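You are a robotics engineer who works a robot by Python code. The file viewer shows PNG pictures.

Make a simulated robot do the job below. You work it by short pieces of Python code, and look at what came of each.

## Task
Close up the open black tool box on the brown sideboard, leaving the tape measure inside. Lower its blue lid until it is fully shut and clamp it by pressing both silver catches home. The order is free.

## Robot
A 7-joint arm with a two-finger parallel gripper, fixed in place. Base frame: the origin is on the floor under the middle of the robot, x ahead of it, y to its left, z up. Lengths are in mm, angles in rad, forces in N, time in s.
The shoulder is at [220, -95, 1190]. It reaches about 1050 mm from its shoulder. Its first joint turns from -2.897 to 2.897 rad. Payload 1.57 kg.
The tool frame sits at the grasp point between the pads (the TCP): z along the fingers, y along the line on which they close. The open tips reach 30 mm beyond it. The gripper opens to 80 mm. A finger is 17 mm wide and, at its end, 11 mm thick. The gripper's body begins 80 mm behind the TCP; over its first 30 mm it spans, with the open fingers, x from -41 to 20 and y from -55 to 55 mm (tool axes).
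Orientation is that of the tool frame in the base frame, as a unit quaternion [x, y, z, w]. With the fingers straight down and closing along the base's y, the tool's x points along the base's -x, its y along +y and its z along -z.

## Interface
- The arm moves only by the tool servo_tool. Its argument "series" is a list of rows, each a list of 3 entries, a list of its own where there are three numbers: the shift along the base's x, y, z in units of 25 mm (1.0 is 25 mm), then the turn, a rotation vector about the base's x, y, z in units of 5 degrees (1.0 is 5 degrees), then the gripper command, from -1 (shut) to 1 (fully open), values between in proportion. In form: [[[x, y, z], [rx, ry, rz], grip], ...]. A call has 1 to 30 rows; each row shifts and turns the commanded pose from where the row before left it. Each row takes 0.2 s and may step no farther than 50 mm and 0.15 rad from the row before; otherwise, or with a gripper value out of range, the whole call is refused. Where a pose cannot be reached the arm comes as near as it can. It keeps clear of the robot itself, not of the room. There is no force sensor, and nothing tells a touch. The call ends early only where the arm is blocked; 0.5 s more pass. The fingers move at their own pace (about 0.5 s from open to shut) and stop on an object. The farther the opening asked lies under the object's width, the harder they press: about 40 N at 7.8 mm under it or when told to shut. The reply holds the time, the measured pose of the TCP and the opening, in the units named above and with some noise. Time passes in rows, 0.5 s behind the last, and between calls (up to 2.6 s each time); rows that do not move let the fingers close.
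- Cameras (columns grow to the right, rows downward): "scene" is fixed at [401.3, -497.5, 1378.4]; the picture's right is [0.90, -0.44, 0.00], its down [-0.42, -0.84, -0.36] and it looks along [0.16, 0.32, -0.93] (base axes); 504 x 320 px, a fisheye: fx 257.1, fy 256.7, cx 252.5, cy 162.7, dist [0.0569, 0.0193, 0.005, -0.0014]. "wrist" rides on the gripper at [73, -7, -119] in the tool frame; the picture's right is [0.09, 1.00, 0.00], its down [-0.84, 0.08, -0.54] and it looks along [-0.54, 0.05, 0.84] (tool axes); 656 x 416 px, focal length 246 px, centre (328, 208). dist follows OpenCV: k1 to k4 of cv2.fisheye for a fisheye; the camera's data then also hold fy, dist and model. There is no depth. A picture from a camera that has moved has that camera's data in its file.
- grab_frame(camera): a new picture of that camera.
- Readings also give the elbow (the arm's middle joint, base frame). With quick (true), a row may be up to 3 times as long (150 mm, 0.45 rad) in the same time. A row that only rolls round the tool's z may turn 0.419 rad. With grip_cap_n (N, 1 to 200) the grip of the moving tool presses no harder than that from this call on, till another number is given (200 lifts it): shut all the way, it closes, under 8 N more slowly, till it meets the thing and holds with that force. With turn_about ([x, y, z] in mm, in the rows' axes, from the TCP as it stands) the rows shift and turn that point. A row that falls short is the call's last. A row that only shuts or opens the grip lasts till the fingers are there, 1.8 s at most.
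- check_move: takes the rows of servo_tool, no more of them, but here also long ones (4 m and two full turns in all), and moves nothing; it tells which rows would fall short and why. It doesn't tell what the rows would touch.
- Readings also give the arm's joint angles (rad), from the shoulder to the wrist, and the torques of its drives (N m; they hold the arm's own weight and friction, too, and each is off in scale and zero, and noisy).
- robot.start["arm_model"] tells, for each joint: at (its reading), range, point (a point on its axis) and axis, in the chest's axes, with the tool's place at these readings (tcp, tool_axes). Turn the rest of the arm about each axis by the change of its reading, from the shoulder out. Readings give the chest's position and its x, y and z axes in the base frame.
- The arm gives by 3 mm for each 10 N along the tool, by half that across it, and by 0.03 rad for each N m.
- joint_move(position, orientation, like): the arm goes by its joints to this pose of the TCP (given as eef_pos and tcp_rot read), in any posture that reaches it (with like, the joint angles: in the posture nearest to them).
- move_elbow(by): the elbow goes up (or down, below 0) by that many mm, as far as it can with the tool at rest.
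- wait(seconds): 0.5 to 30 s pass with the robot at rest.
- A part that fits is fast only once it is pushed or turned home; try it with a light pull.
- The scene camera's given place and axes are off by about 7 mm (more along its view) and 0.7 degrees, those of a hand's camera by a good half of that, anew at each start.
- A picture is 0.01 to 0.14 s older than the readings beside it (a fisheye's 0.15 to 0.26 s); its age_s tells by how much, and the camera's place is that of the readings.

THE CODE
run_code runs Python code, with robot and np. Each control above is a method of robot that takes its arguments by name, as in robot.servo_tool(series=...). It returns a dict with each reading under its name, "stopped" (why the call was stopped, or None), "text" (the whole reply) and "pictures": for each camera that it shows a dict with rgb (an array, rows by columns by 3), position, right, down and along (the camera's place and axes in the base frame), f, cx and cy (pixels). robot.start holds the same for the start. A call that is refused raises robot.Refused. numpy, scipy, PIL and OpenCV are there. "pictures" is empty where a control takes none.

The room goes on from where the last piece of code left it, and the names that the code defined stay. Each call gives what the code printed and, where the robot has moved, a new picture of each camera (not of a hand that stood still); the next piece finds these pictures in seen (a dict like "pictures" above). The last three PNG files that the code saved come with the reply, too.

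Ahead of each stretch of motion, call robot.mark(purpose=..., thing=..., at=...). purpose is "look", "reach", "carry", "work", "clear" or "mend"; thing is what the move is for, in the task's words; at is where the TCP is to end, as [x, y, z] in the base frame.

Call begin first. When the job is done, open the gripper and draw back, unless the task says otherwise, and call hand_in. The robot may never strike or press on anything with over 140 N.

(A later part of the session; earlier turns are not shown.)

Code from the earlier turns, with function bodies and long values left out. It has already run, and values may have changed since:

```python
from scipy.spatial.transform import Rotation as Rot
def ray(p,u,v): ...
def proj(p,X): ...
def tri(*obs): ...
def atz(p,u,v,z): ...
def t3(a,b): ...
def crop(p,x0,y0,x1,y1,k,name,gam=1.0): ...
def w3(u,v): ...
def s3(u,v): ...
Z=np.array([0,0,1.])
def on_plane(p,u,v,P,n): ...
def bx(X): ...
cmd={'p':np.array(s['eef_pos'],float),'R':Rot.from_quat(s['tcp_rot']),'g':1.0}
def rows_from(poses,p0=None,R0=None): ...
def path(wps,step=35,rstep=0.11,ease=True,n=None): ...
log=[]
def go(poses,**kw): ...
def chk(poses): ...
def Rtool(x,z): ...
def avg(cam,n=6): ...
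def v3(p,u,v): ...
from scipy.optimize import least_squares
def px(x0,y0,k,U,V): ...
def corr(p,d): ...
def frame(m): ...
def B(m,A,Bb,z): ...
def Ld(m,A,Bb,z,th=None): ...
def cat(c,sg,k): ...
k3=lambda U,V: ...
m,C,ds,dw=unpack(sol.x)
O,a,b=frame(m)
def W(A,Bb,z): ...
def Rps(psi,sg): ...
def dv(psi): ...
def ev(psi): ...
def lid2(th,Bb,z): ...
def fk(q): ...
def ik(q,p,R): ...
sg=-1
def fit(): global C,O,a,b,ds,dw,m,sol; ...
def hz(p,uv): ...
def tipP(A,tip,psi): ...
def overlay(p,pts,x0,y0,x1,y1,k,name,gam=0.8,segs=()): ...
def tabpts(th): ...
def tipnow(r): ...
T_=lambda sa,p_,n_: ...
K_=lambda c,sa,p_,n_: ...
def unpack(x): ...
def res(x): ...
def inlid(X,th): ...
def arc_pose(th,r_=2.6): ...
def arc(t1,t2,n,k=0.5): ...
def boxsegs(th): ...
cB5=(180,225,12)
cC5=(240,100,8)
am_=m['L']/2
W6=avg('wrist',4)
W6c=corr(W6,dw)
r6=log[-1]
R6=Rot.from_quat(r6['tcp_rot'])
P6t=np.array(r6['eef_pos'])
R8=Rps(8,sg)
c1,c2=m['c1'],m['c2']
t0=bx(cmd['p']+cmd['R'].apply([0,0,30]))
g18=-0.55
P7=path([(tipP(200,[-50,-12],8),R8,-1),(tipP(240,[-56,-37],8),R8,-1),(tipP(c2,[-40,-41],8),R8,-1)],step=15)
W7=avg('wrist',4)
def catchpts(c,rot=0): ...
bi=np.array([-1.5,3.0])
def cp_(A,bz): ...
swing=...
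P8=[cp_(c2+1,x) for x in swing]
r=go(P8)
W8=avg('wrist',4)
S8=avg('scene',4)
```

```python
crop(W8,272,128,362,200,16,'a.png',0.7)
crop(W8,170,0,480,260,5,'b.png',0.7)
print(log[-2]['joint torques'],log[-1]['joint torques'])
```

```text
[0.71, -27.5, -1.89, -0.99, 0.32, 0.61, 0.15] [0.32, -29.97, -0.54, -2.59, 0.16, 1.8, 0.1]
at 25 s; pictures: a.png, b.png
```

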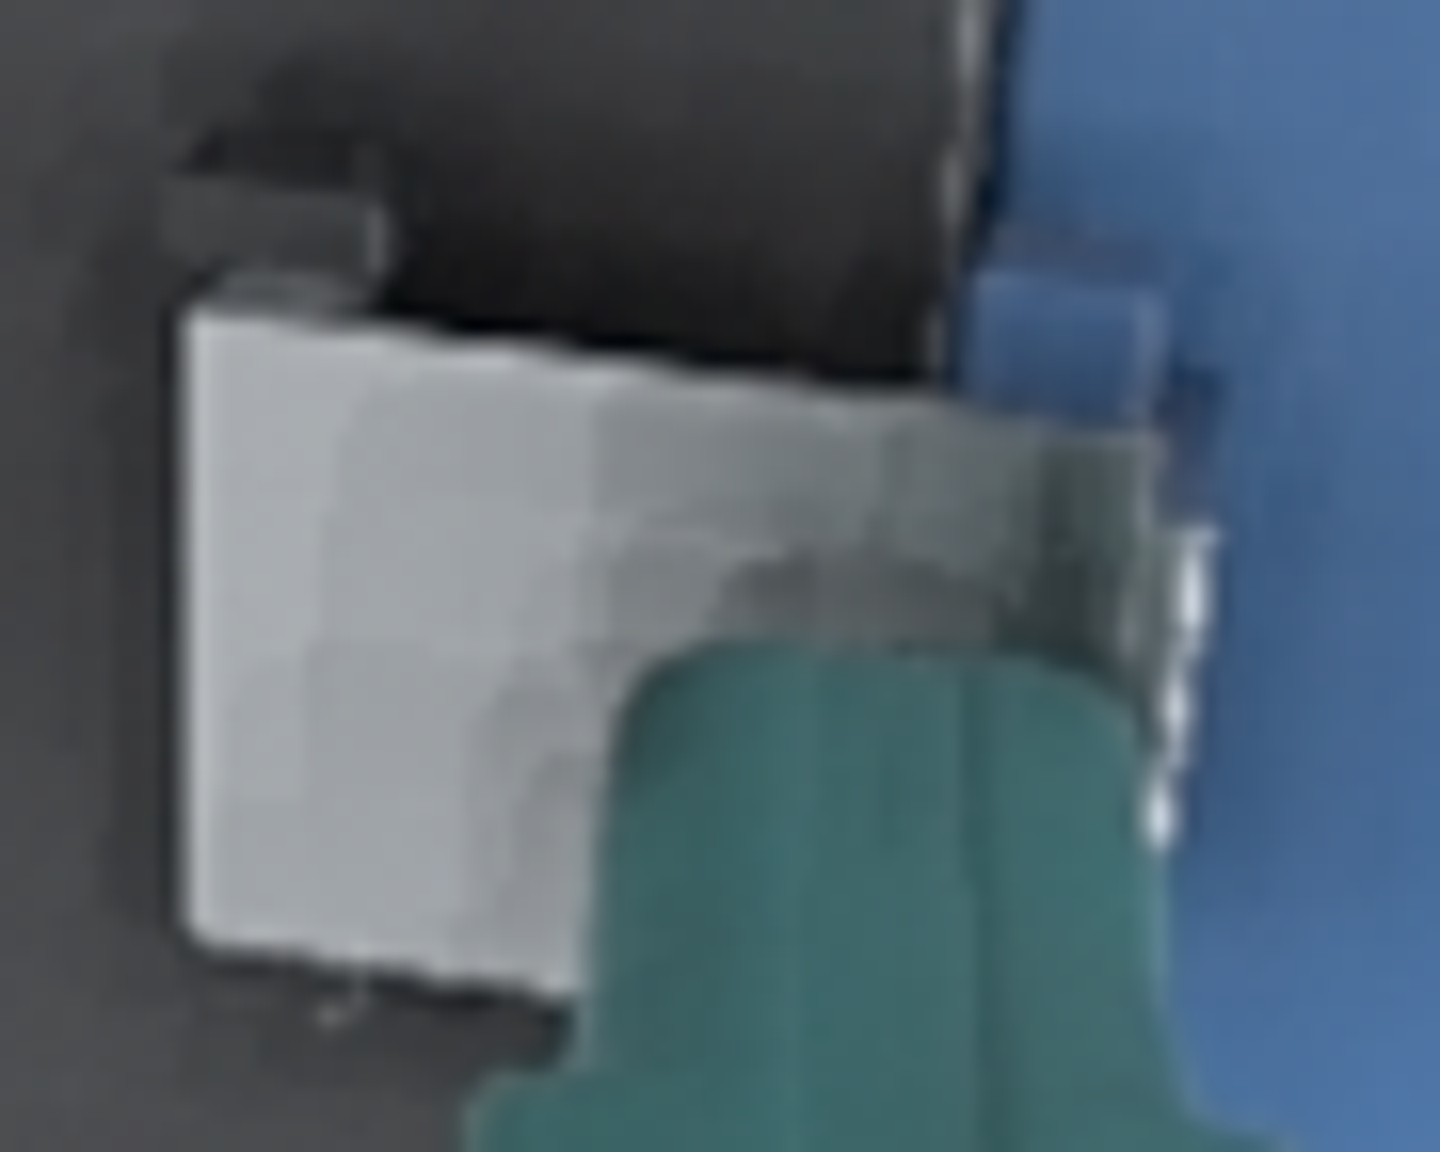

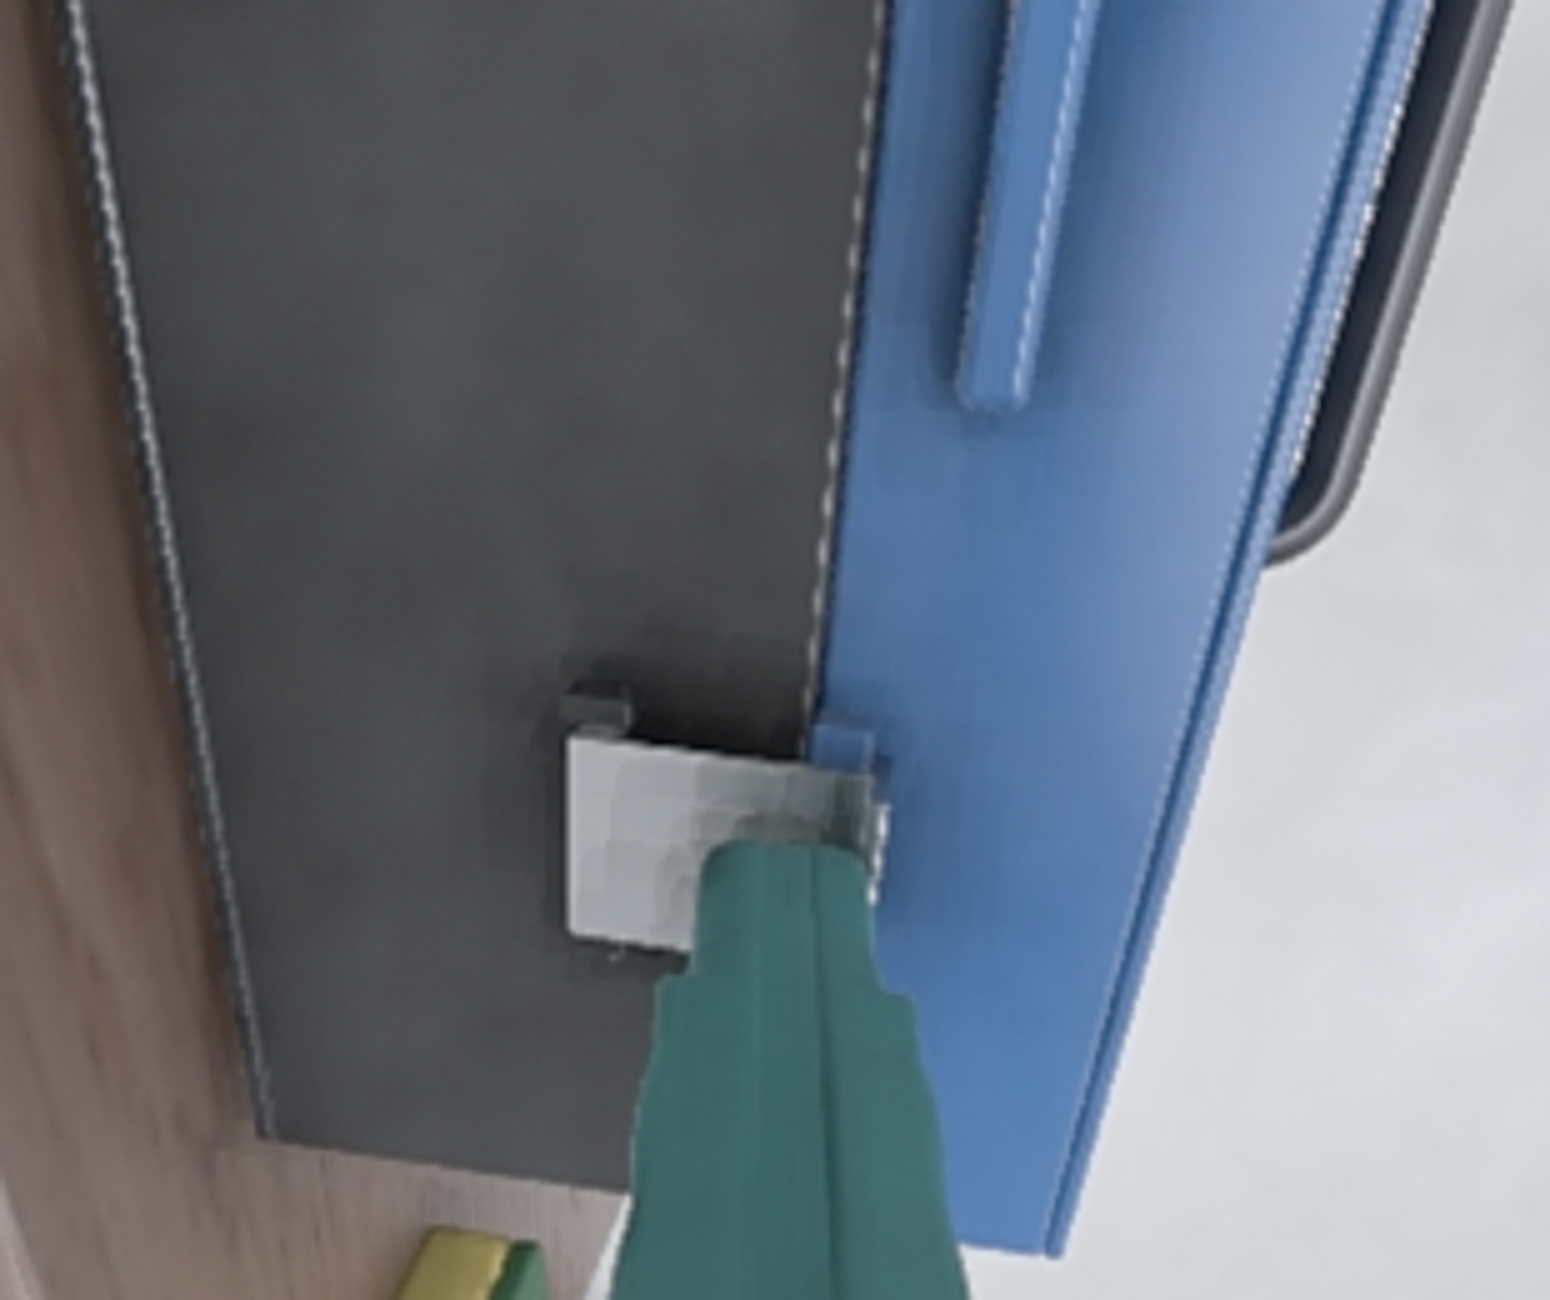

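```python
def fitpose(p,pts,lns,cpts=(),c=None):
    q=corr(p,dw);ctr=B(m,m['L']/2,m['D']/2,-m['H']);Mb=np.stack([a,b,Z],1)
    def T(x,X): return ctr+Rot.from_rotvec(Mb@x[3:6]).apply(np.array(X)-ctr)+Mb@x[:3]
    def f(x):
        r=[]
        for uv,X in pts: r+=list((proj(q,T(x,X))[0]-uv)/.5)
        for uv,(X,Y) in lns:
            p1,p2=proj(q,T(x,[X,Y]));d=(p2-p1)/np.linalg.norm(p2-p1);w=np.array(uv)-p1;r.append((d[0]*w[1]-d[1]*w[0])/.5)
        return np.r_[r,x[:3]/5,x[3:6]/.02]
    so=least_squares(f,np.zeros(6));x=so.x
    print('shift a,b,z',x[:3].round(1),'rot',x[3:].round(4),'res',so.fun.round(1))
    q2=dict(q);Rx=Rot.from_rotvec(Mb@x[3:6]);q2['position']=ctr+Rx.inv().apply(q['position']-ctr-Mb@x[:3])
    for k in('right','down','along'): q2[k]=Rx.inv().apply(q[k])
    return q2,x,T
cA8=(272,128,16);cB8=(170,0,5);L_,H_,T__=m['L'],m['H'],m['T']
pts=[(px(*cB8,255,1138),B(m,L_,0,-H_)),(px(*cB8,1062,1258),B(m,L_,0,T__+.6)),(px(*cA8,972,268),B(m,c2-m['kl'],-m['kp'],.7)),(px(*cA8,1165,288),B(m,c2-m['kl'],-m['kp'],8.1)),(px(*cB8,955,403),B(m,am_+m['gl'],-m['gp'],m['g0']+.6)),(px(*cB8,1025,412),B(m,am_+m['gl'],-m['gp'],m['g1']+.6))]
lns=[(px(*cB8,62,5),(B(m,150,0,-H_),B(m,300,0,-H_))),(px(*cB8,882,5),(B(m,150,0,0),B(m,300,0,0))),(px(*cB8,810,690),(B(m,150,0,0),B(m,300,0,0))),(px(*cB8,1433,5),(B(m,150,0,T__+.6),B(m,300,0,T__+.6))),(px(*cB8,620,1192),(B(m,L_,0,0),B(m,L_,0,-50)))]
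q8,x8,T8=fitpose(W8,pts,lns)
print('catch 2 moved by',(bx(T8(x8,B(m,c2,-10,0)))-bx(B(m,c2,-10,0))).round(1))
for nm,UV in dict(low=(183,312),up=(1155,428),hook=(1222,372),tab=(1218,528)).items(): print(nm,bx(on_plane(q8,*px(*cA8,*UV),W(c2-m['cw']/2,0,0),a)))
print('low far',bx(on_plane(q8,*px(*cA8,185,945),W(c2+m['cw']/2,0,0),a)))
```

```text
shift a,b,z [ 1.1 -3.5  2.8] rot [-0.019   0.0085  0.0066] res [ 2.3 -0.7 -1.9  1.7  0.3 -0.4 -1.8  0.2 -0.  -0.5 -1.1 -0.8 -1.9  3.7
  2.6 -1.8  0.5  0.2 -0.7  0.6 -0.9  0.4  0.3]
catch 2 moved by [ 2.5 -1.   3.7]
low [248.1 -11.7 -31.8]
up [248.1  -9.5   9.1]
hook [248.1  -1.8  11.5]
tab [248.1 -19.4  12.4]
low far [278.  -12.2 -31.7]
at 25 s; pictures: none, as the robot has not moved
```

```python
r=go([cp_(c2+1,(-20.3,4)),cp_(c2+1,(-19.8,1.8)),cp_(c2+1,(-19.2,0.8))]);print('tip',tipnow(r))
W9=avg('wrist',4)
overlay(W9,catchpts(c2,62),240,90,420,270,6,'a.png',0.7)
```

```text
t 25.2 pos [196.9, -688.0, 900.3] box [265.3 -50.    5.9] err [ 1.3 -2.6  4. ] rerr [ 0.004  0.004 -0.002] w 0.0 stop None
  q [1.768, 1.203, -0.222, 1.934, 1.445, 1.953, -2.093] tau [-0.21, -28.8, -0.04, -2.81, 0.12, 1.18, 0.16] elbow [128.0, -503.4, 1309.5]
tip [265.4 -20.4   1.6]
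at 25 s; pictures: scene, wrist, a.png
```

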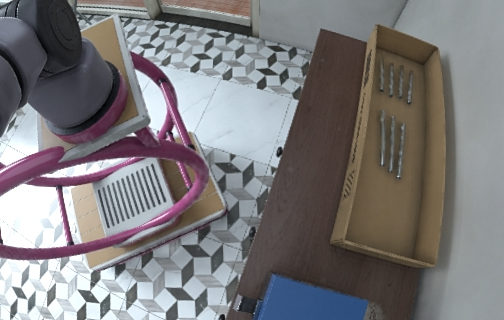

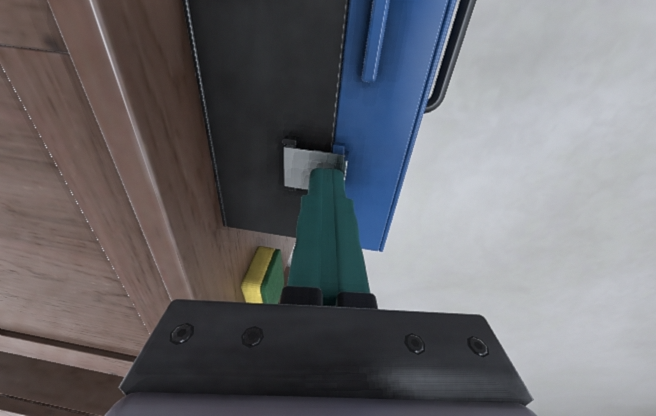

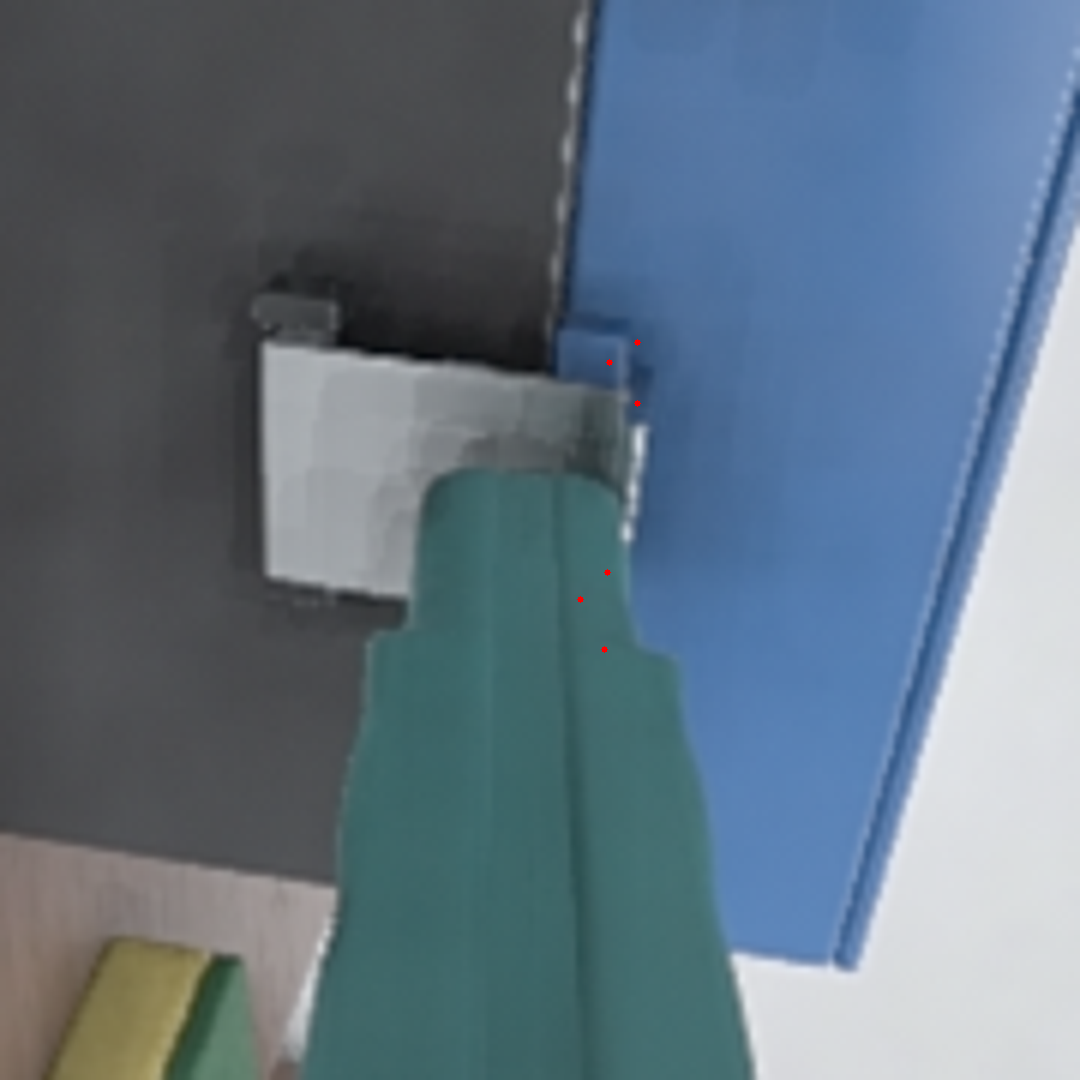

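```python
robot.mark(purpose="reach",thing="near silver catch",at=[float(v) for v in cp_(c1,(-42,-38))[0].round()])
P10=[cp_(c2+1,(-23,-1.2)),cp_(c2-1,(-30,-3))]
sv=dict(cmd);cmd['p']=P10[-1][0]
P10+=path([cp_(230,(-46,-10)),cp_(120,(-57,-36)),cp_(c1+0.5,(-42,-38))],step=22)
cmd.update(sv)
r=go(P10);print(len(P10),'tip',tipnow(r))
W10=avg('wrist',4);S10=avg('scene',4)
overlay(W10,catchpts(c1),260,100,460,312,6,'a.png',0.7)
crop(S10,200,240,400,320,7,'b.png',0.7)
```

```text
t 28.2 pos [317.5, -538.6, 859.7] box [ 74.5 -71.4 -34.7] err [ 0.7 -1.2  2.2] rerr [ 0.002 -0.001 -0.004] w 0.0 stop None
  q [1.81, 1.333, 0.028, 2.292, 1.454, 2.058, -2.684] tau [1.05, -23.55, 0.5, 3.28, -0.28, 0.26, 0.22] elbow [120.2, -514.6, 1253.5]
13 tip [ 74.6 -41.7 -38.9]
at 28 s; pictures: scene, wrist, a.png, b.png
```

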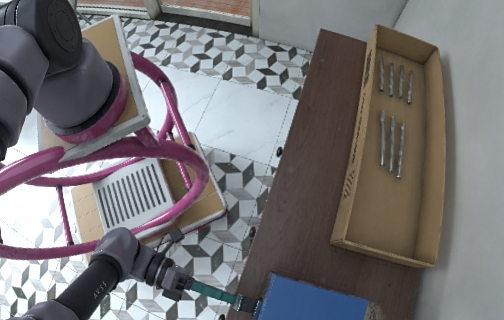

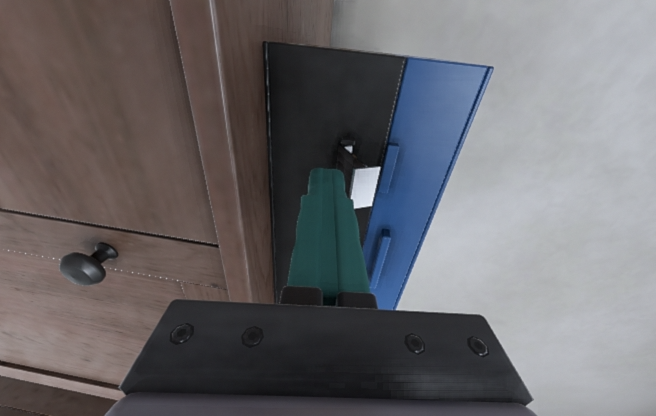

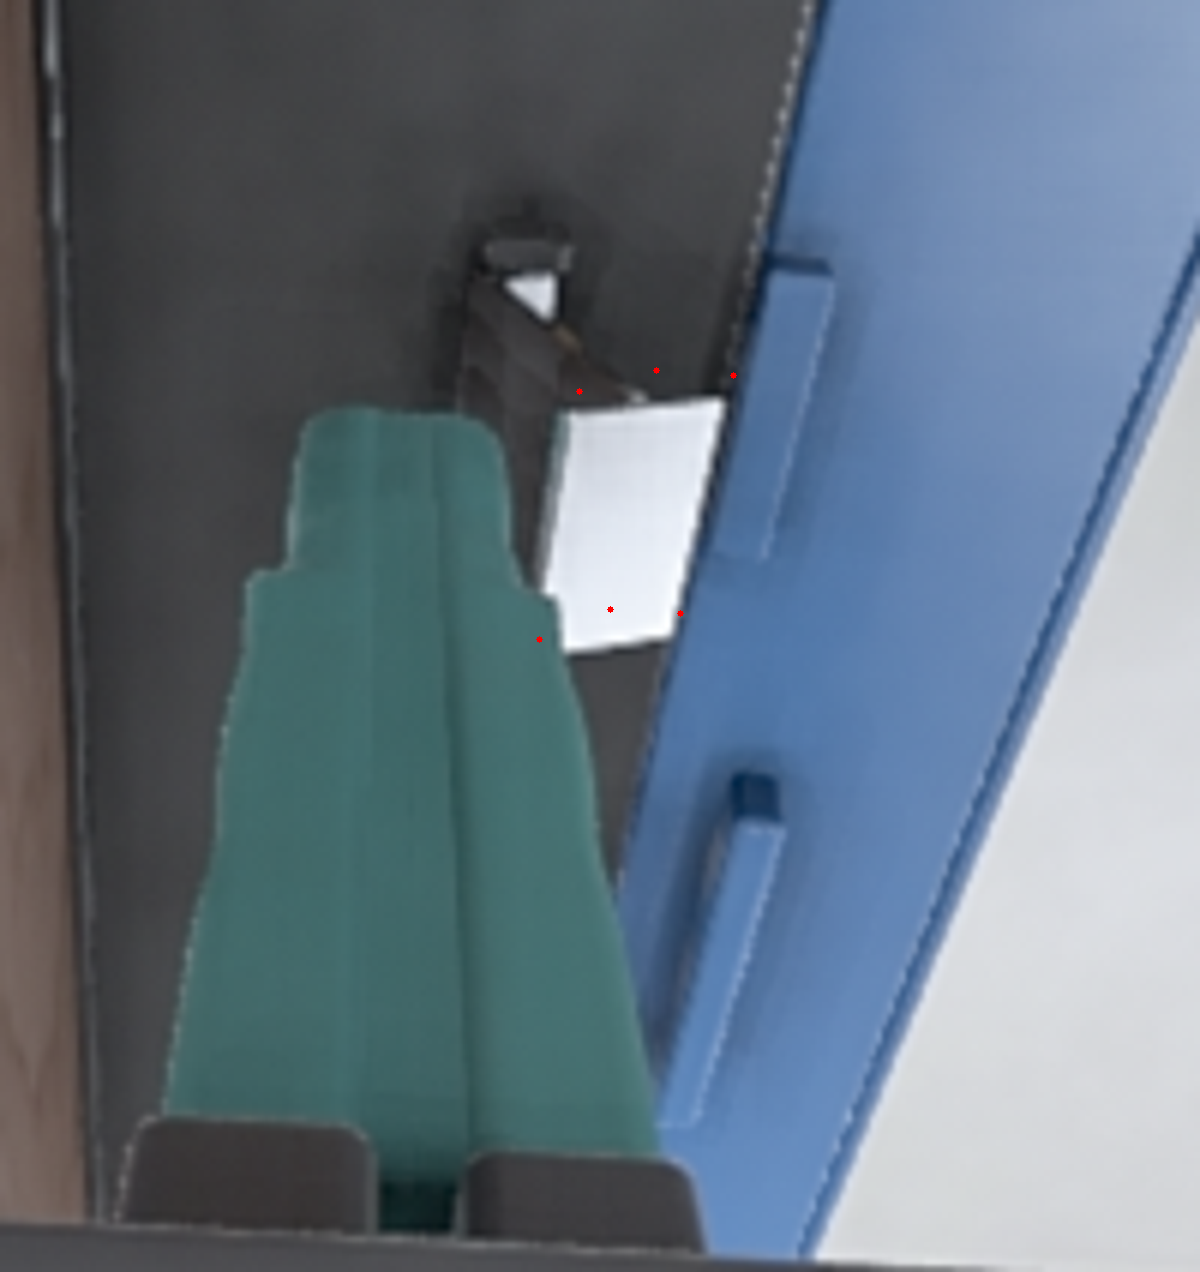

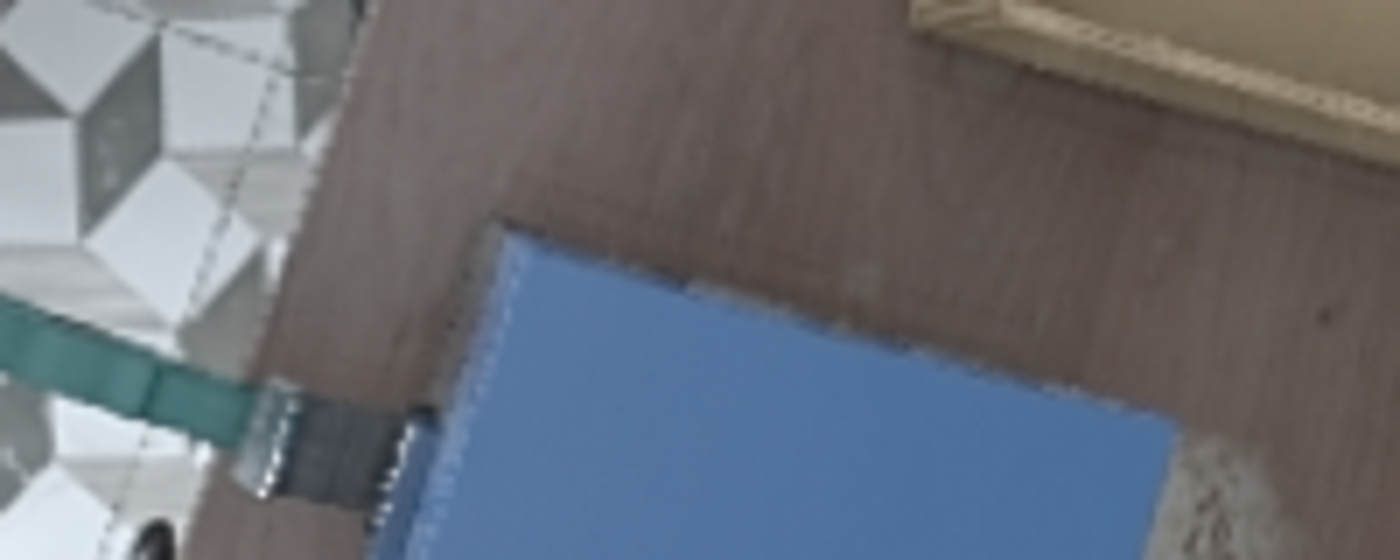

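```python
swing=[(-40,-33),(-38.5,-26),(-38,-19),(-37,-13),(-35,-8),(-32,-4),(-28.5,-1),(-25.3,0.6),(-22.7,1.2),(-20.8,1.0),(-19.6,0.5)]
P11=[cp_(c1+2,x) for x in swing]
robot.mark(purpose="work",thing="near silver catch",at=[float(v) for v in P11[-1][0].round()])
r=go(P11);print('tip',tipnow(r))
W11=avg('wrist',4);S11=avg('scene',4)
crop(W11,272,128,362,200,16,'a.png',0.7)
crop(W9,272,128,362,200,16,'b.png',0.7)
crop(S11,200,240,400,320,7,'c.png',0.7)
```

```text
t 30.9 pos [331.7, -555.5, 897.2] box [ 76.3 -49.4   2.8] err [ 1.  -1.6  1.2] rerr [ 0.002  0.    -0.002] w 0.0 stop None
  q [1.749, 1.223, 0.026, 2.339, 1.524, 2.04, -2.608] tau [0.63, -24.96, 1.25, 2.13, 0.01, 0.73, 0.27] elbow [143.6, -514.7, 1299.2]
tip [ 76.4 -19.7  -1.4]
at 31 s; pictures: scene, wrist, a.png, b.png, c.png
```

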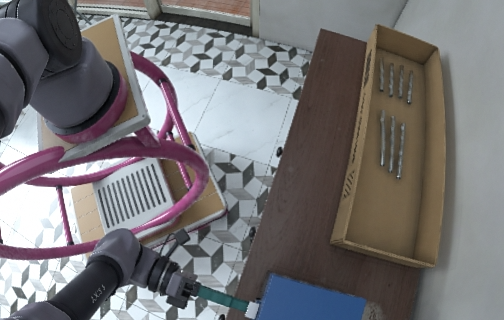

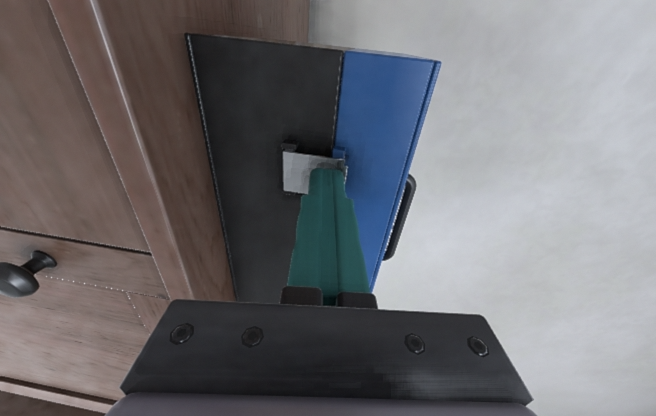

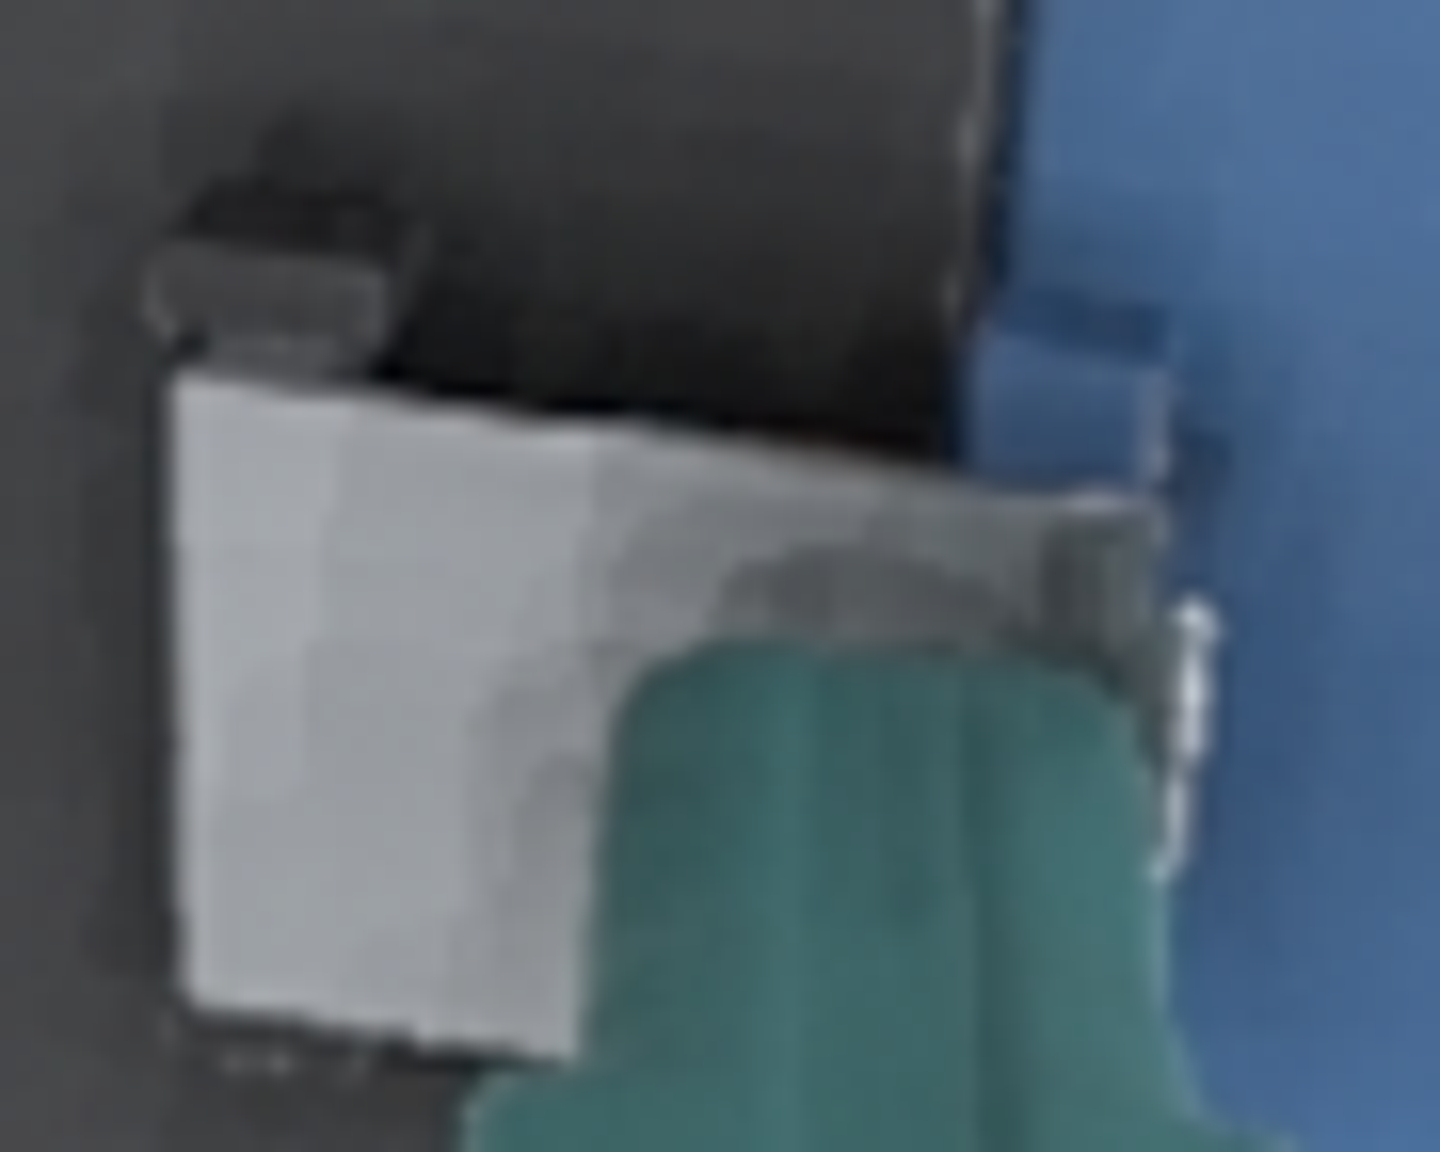

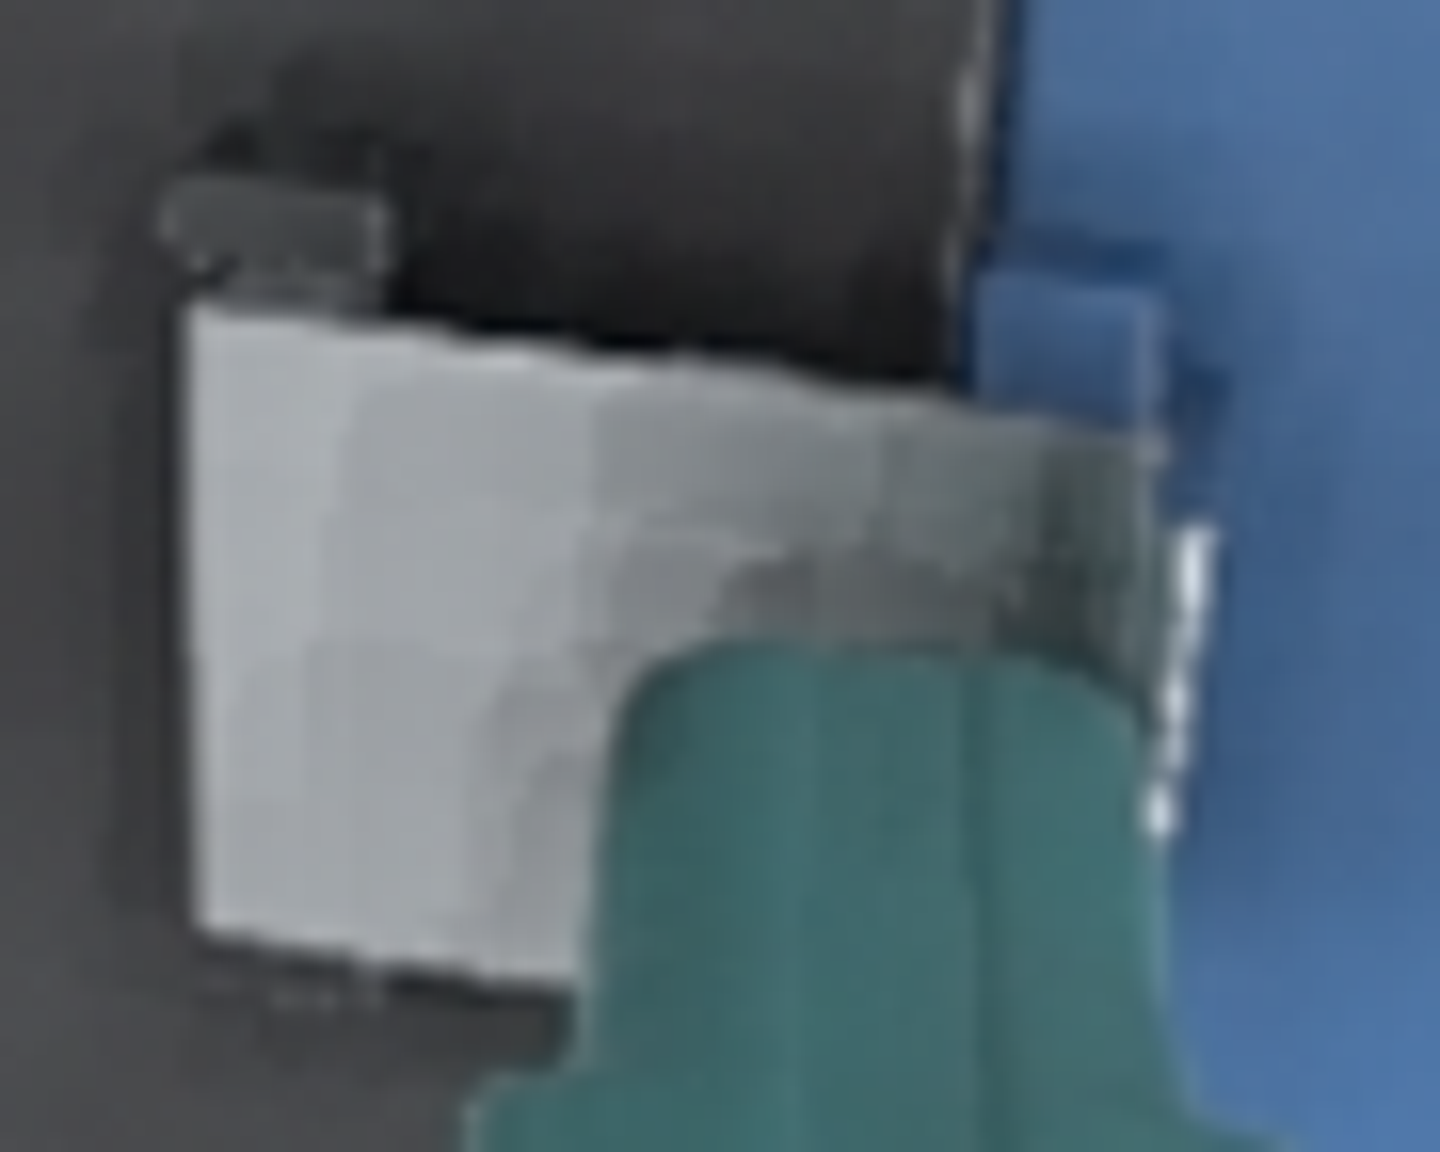

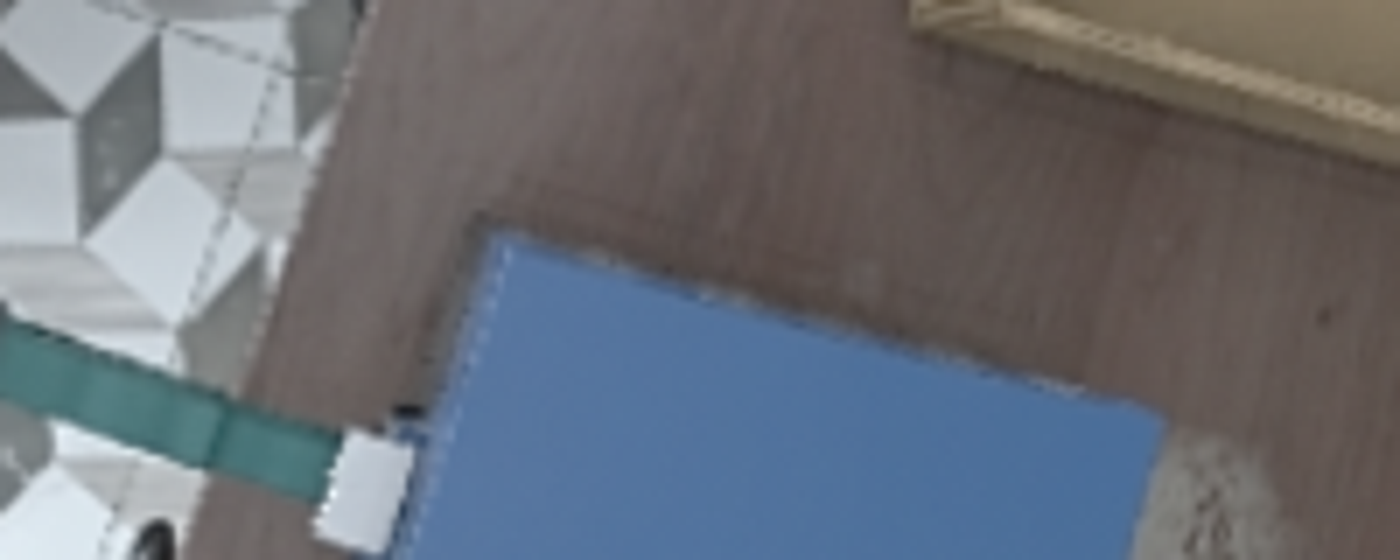

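```python
crop(W11,170,20,460,300,5,'a.png',0.7)
crop(W11,300,35,380,85,16,'b.png',0.7)
```

```text
at 31 s; pictures: a.png, b.png
```

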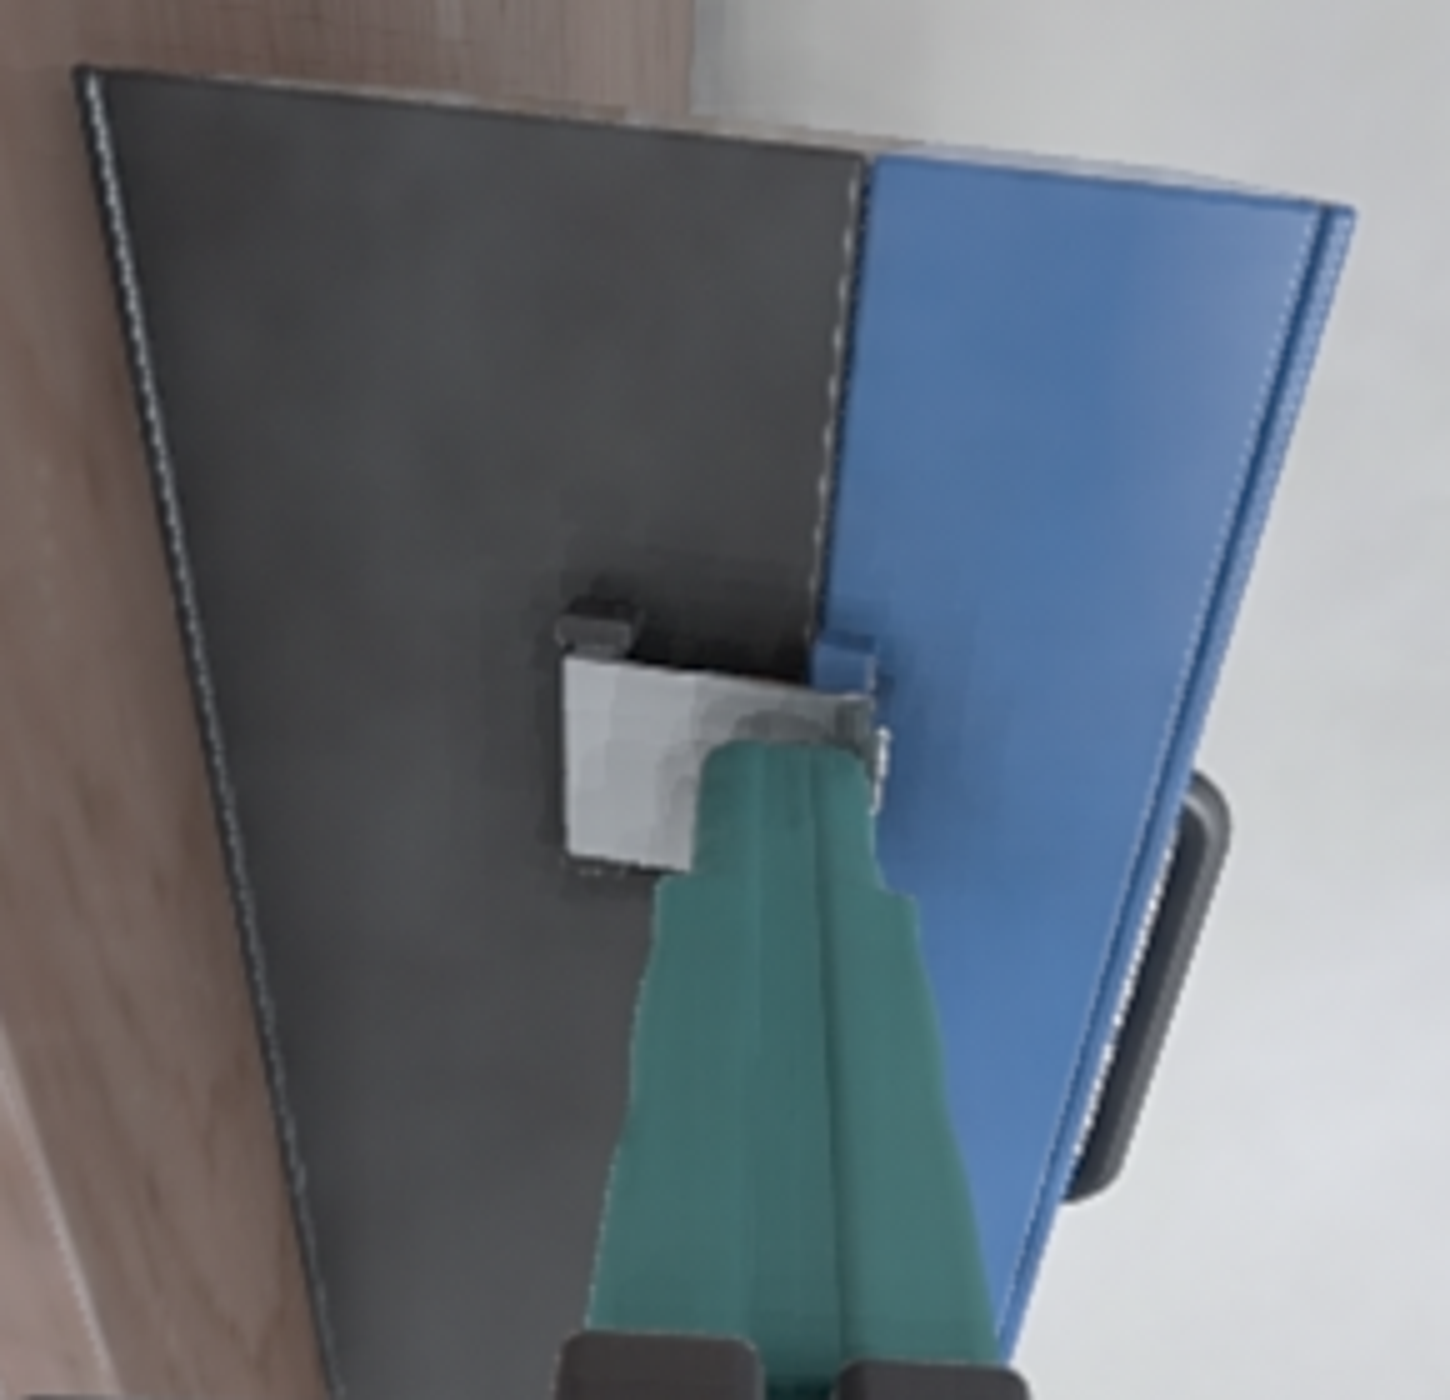

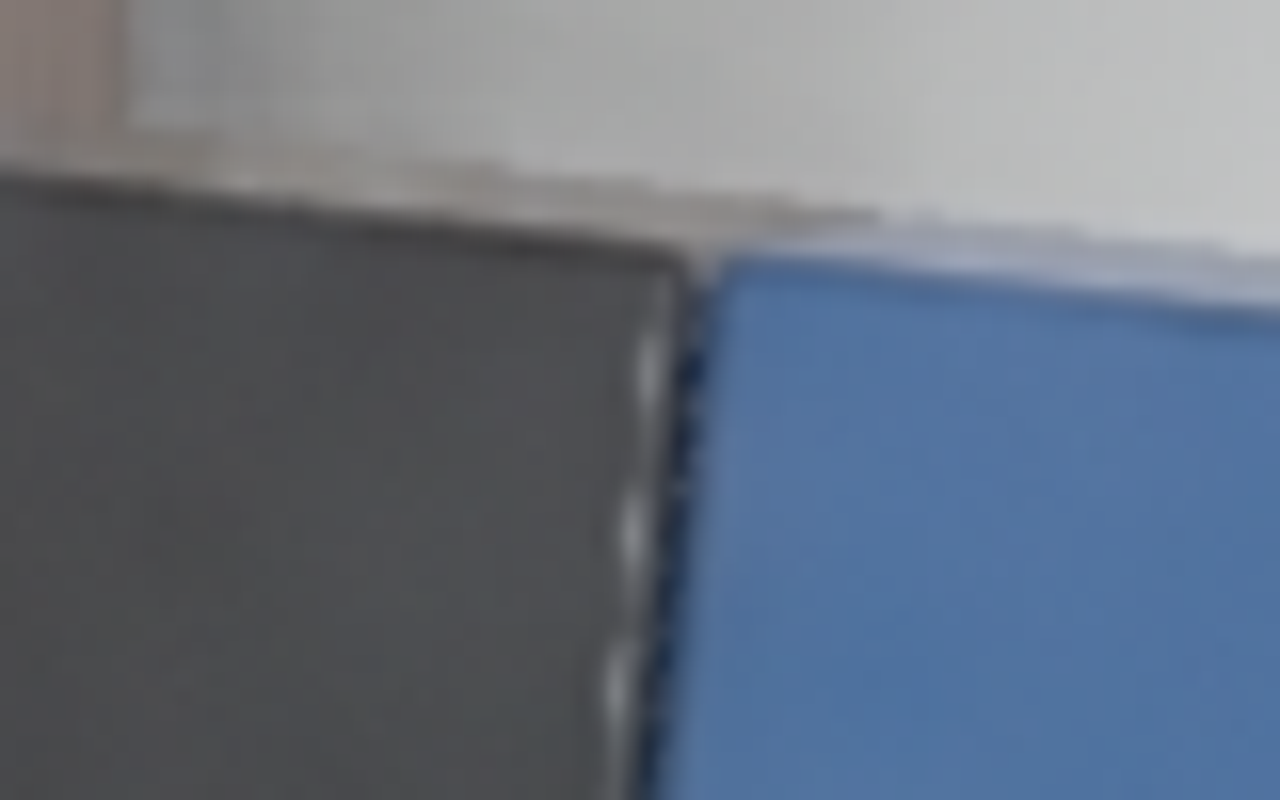

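```python
cB11=(170,20,5)
pts=[(px(*cB11,75,65),B(m,0,0,-H_)),(px(*cB11,1357,208),B(m,0,0,T__+.6)),(px(*cB11,866,155),B(m,0,0,0)),(px(*cA8,972,335),B(m,c1-m['kl'],-m['kp'],.7)),(px(*cA8,1170,365),B(m,c1-m['kl'],-m['kp'],8.1))]
lns=[(px(*cB11,325,1390),(B(m,50,0,-H_),B(m,200,0,-H_))),(px(*cB11,815,610),(B(m,10,0,0),B(m,200,0,0))),(px(*cB11,1018,1350),(B(m,50,0,T__+.6),B(m,200,0,T__+.6)))]
q11,x11,T11=fitpose(W11,pts,lns)
for nm,UV in dict(low=(170,372),up=(1158,498),hook=(1228,432),tab=(1218,600)).items(): print(nm,bx(on_plane(q11,*px(*cA8,*UV),W(c1-m['cw']/2,0,0),a)))
P12=[cp_(c1+2,(-23,-1.5)),cp_(c1+2,(-31,-2))]
sv=dict(cmd);cmd['p']=P12[-1][0]
P12+=path([(tipP(82,[-62,12],12),Rps(12,sg),-0.2),(tipP(125,[-105,85],32),Rps(32,sg),1)],step=22,rstep=0.08)
cmd.update(sv);chk(P12)
```

```text
shift a,b,z [ 0.9 -4.  -0.5] rot [0.0096 0.0058 0.0089] res [-0.5  0.9  1.2  1.1 -0.2  0.3  0.3 -1.2 -1.9 -1.7 -0.2  1.   0.3  0.2
 -0.8 -0.1  0.5  0.3  0.4]
low [ 58.3 -11.7 -31.6]
up [ 58.3 -10.    9.1]
hook [58.3 -1.6 11.3]
tab [ 58.3 -19.4  12.3]
every row is in reach
at 31 s; pictures: scene, wrist
```

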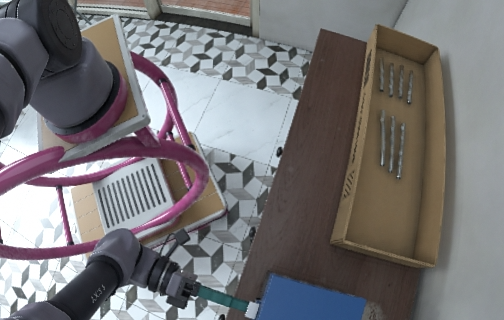

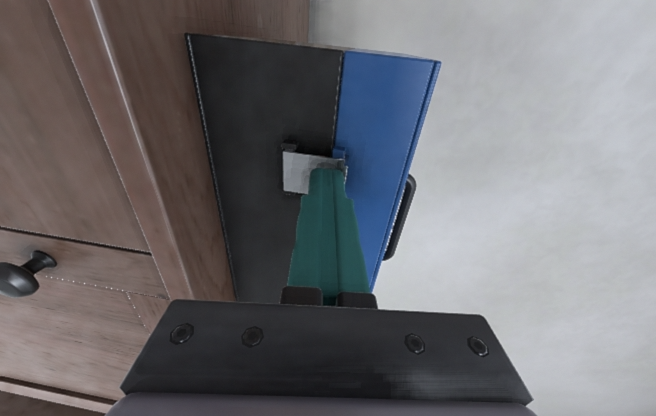

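```python
robot.mark(purpose="clear",thing="tool box",at=[float(v) for v in P12[-1][0].round()])
r=go(P12,grip_cap_n=200)
W12=avg('wrist',6);S12=avg('scene',4)
crop(W12,130,0,490,312,5,'a.png',0.7)
crop(S12,200,240,400,320,7,'b.png',0.7)
```

```text
t 33.3 pos [238.5, -530.4, 997.0] box [ 124.9 -132.8  102.6] err [-0.1 -2.4  1.7] rerr [ 0.003 -0.002 -0.002] w 80.1 stop None
  q [1.529, 0.733, -0.447, 2.527, 1.562, 1.553, -1.946] tau [1.14, -18.93, -2.46, -1.03, 0.32, 0.67, 0.11] elbow [215.2, -411.0, 1487.5]
at 33 s; pictures: scene, wrist, a.png, b.png
```

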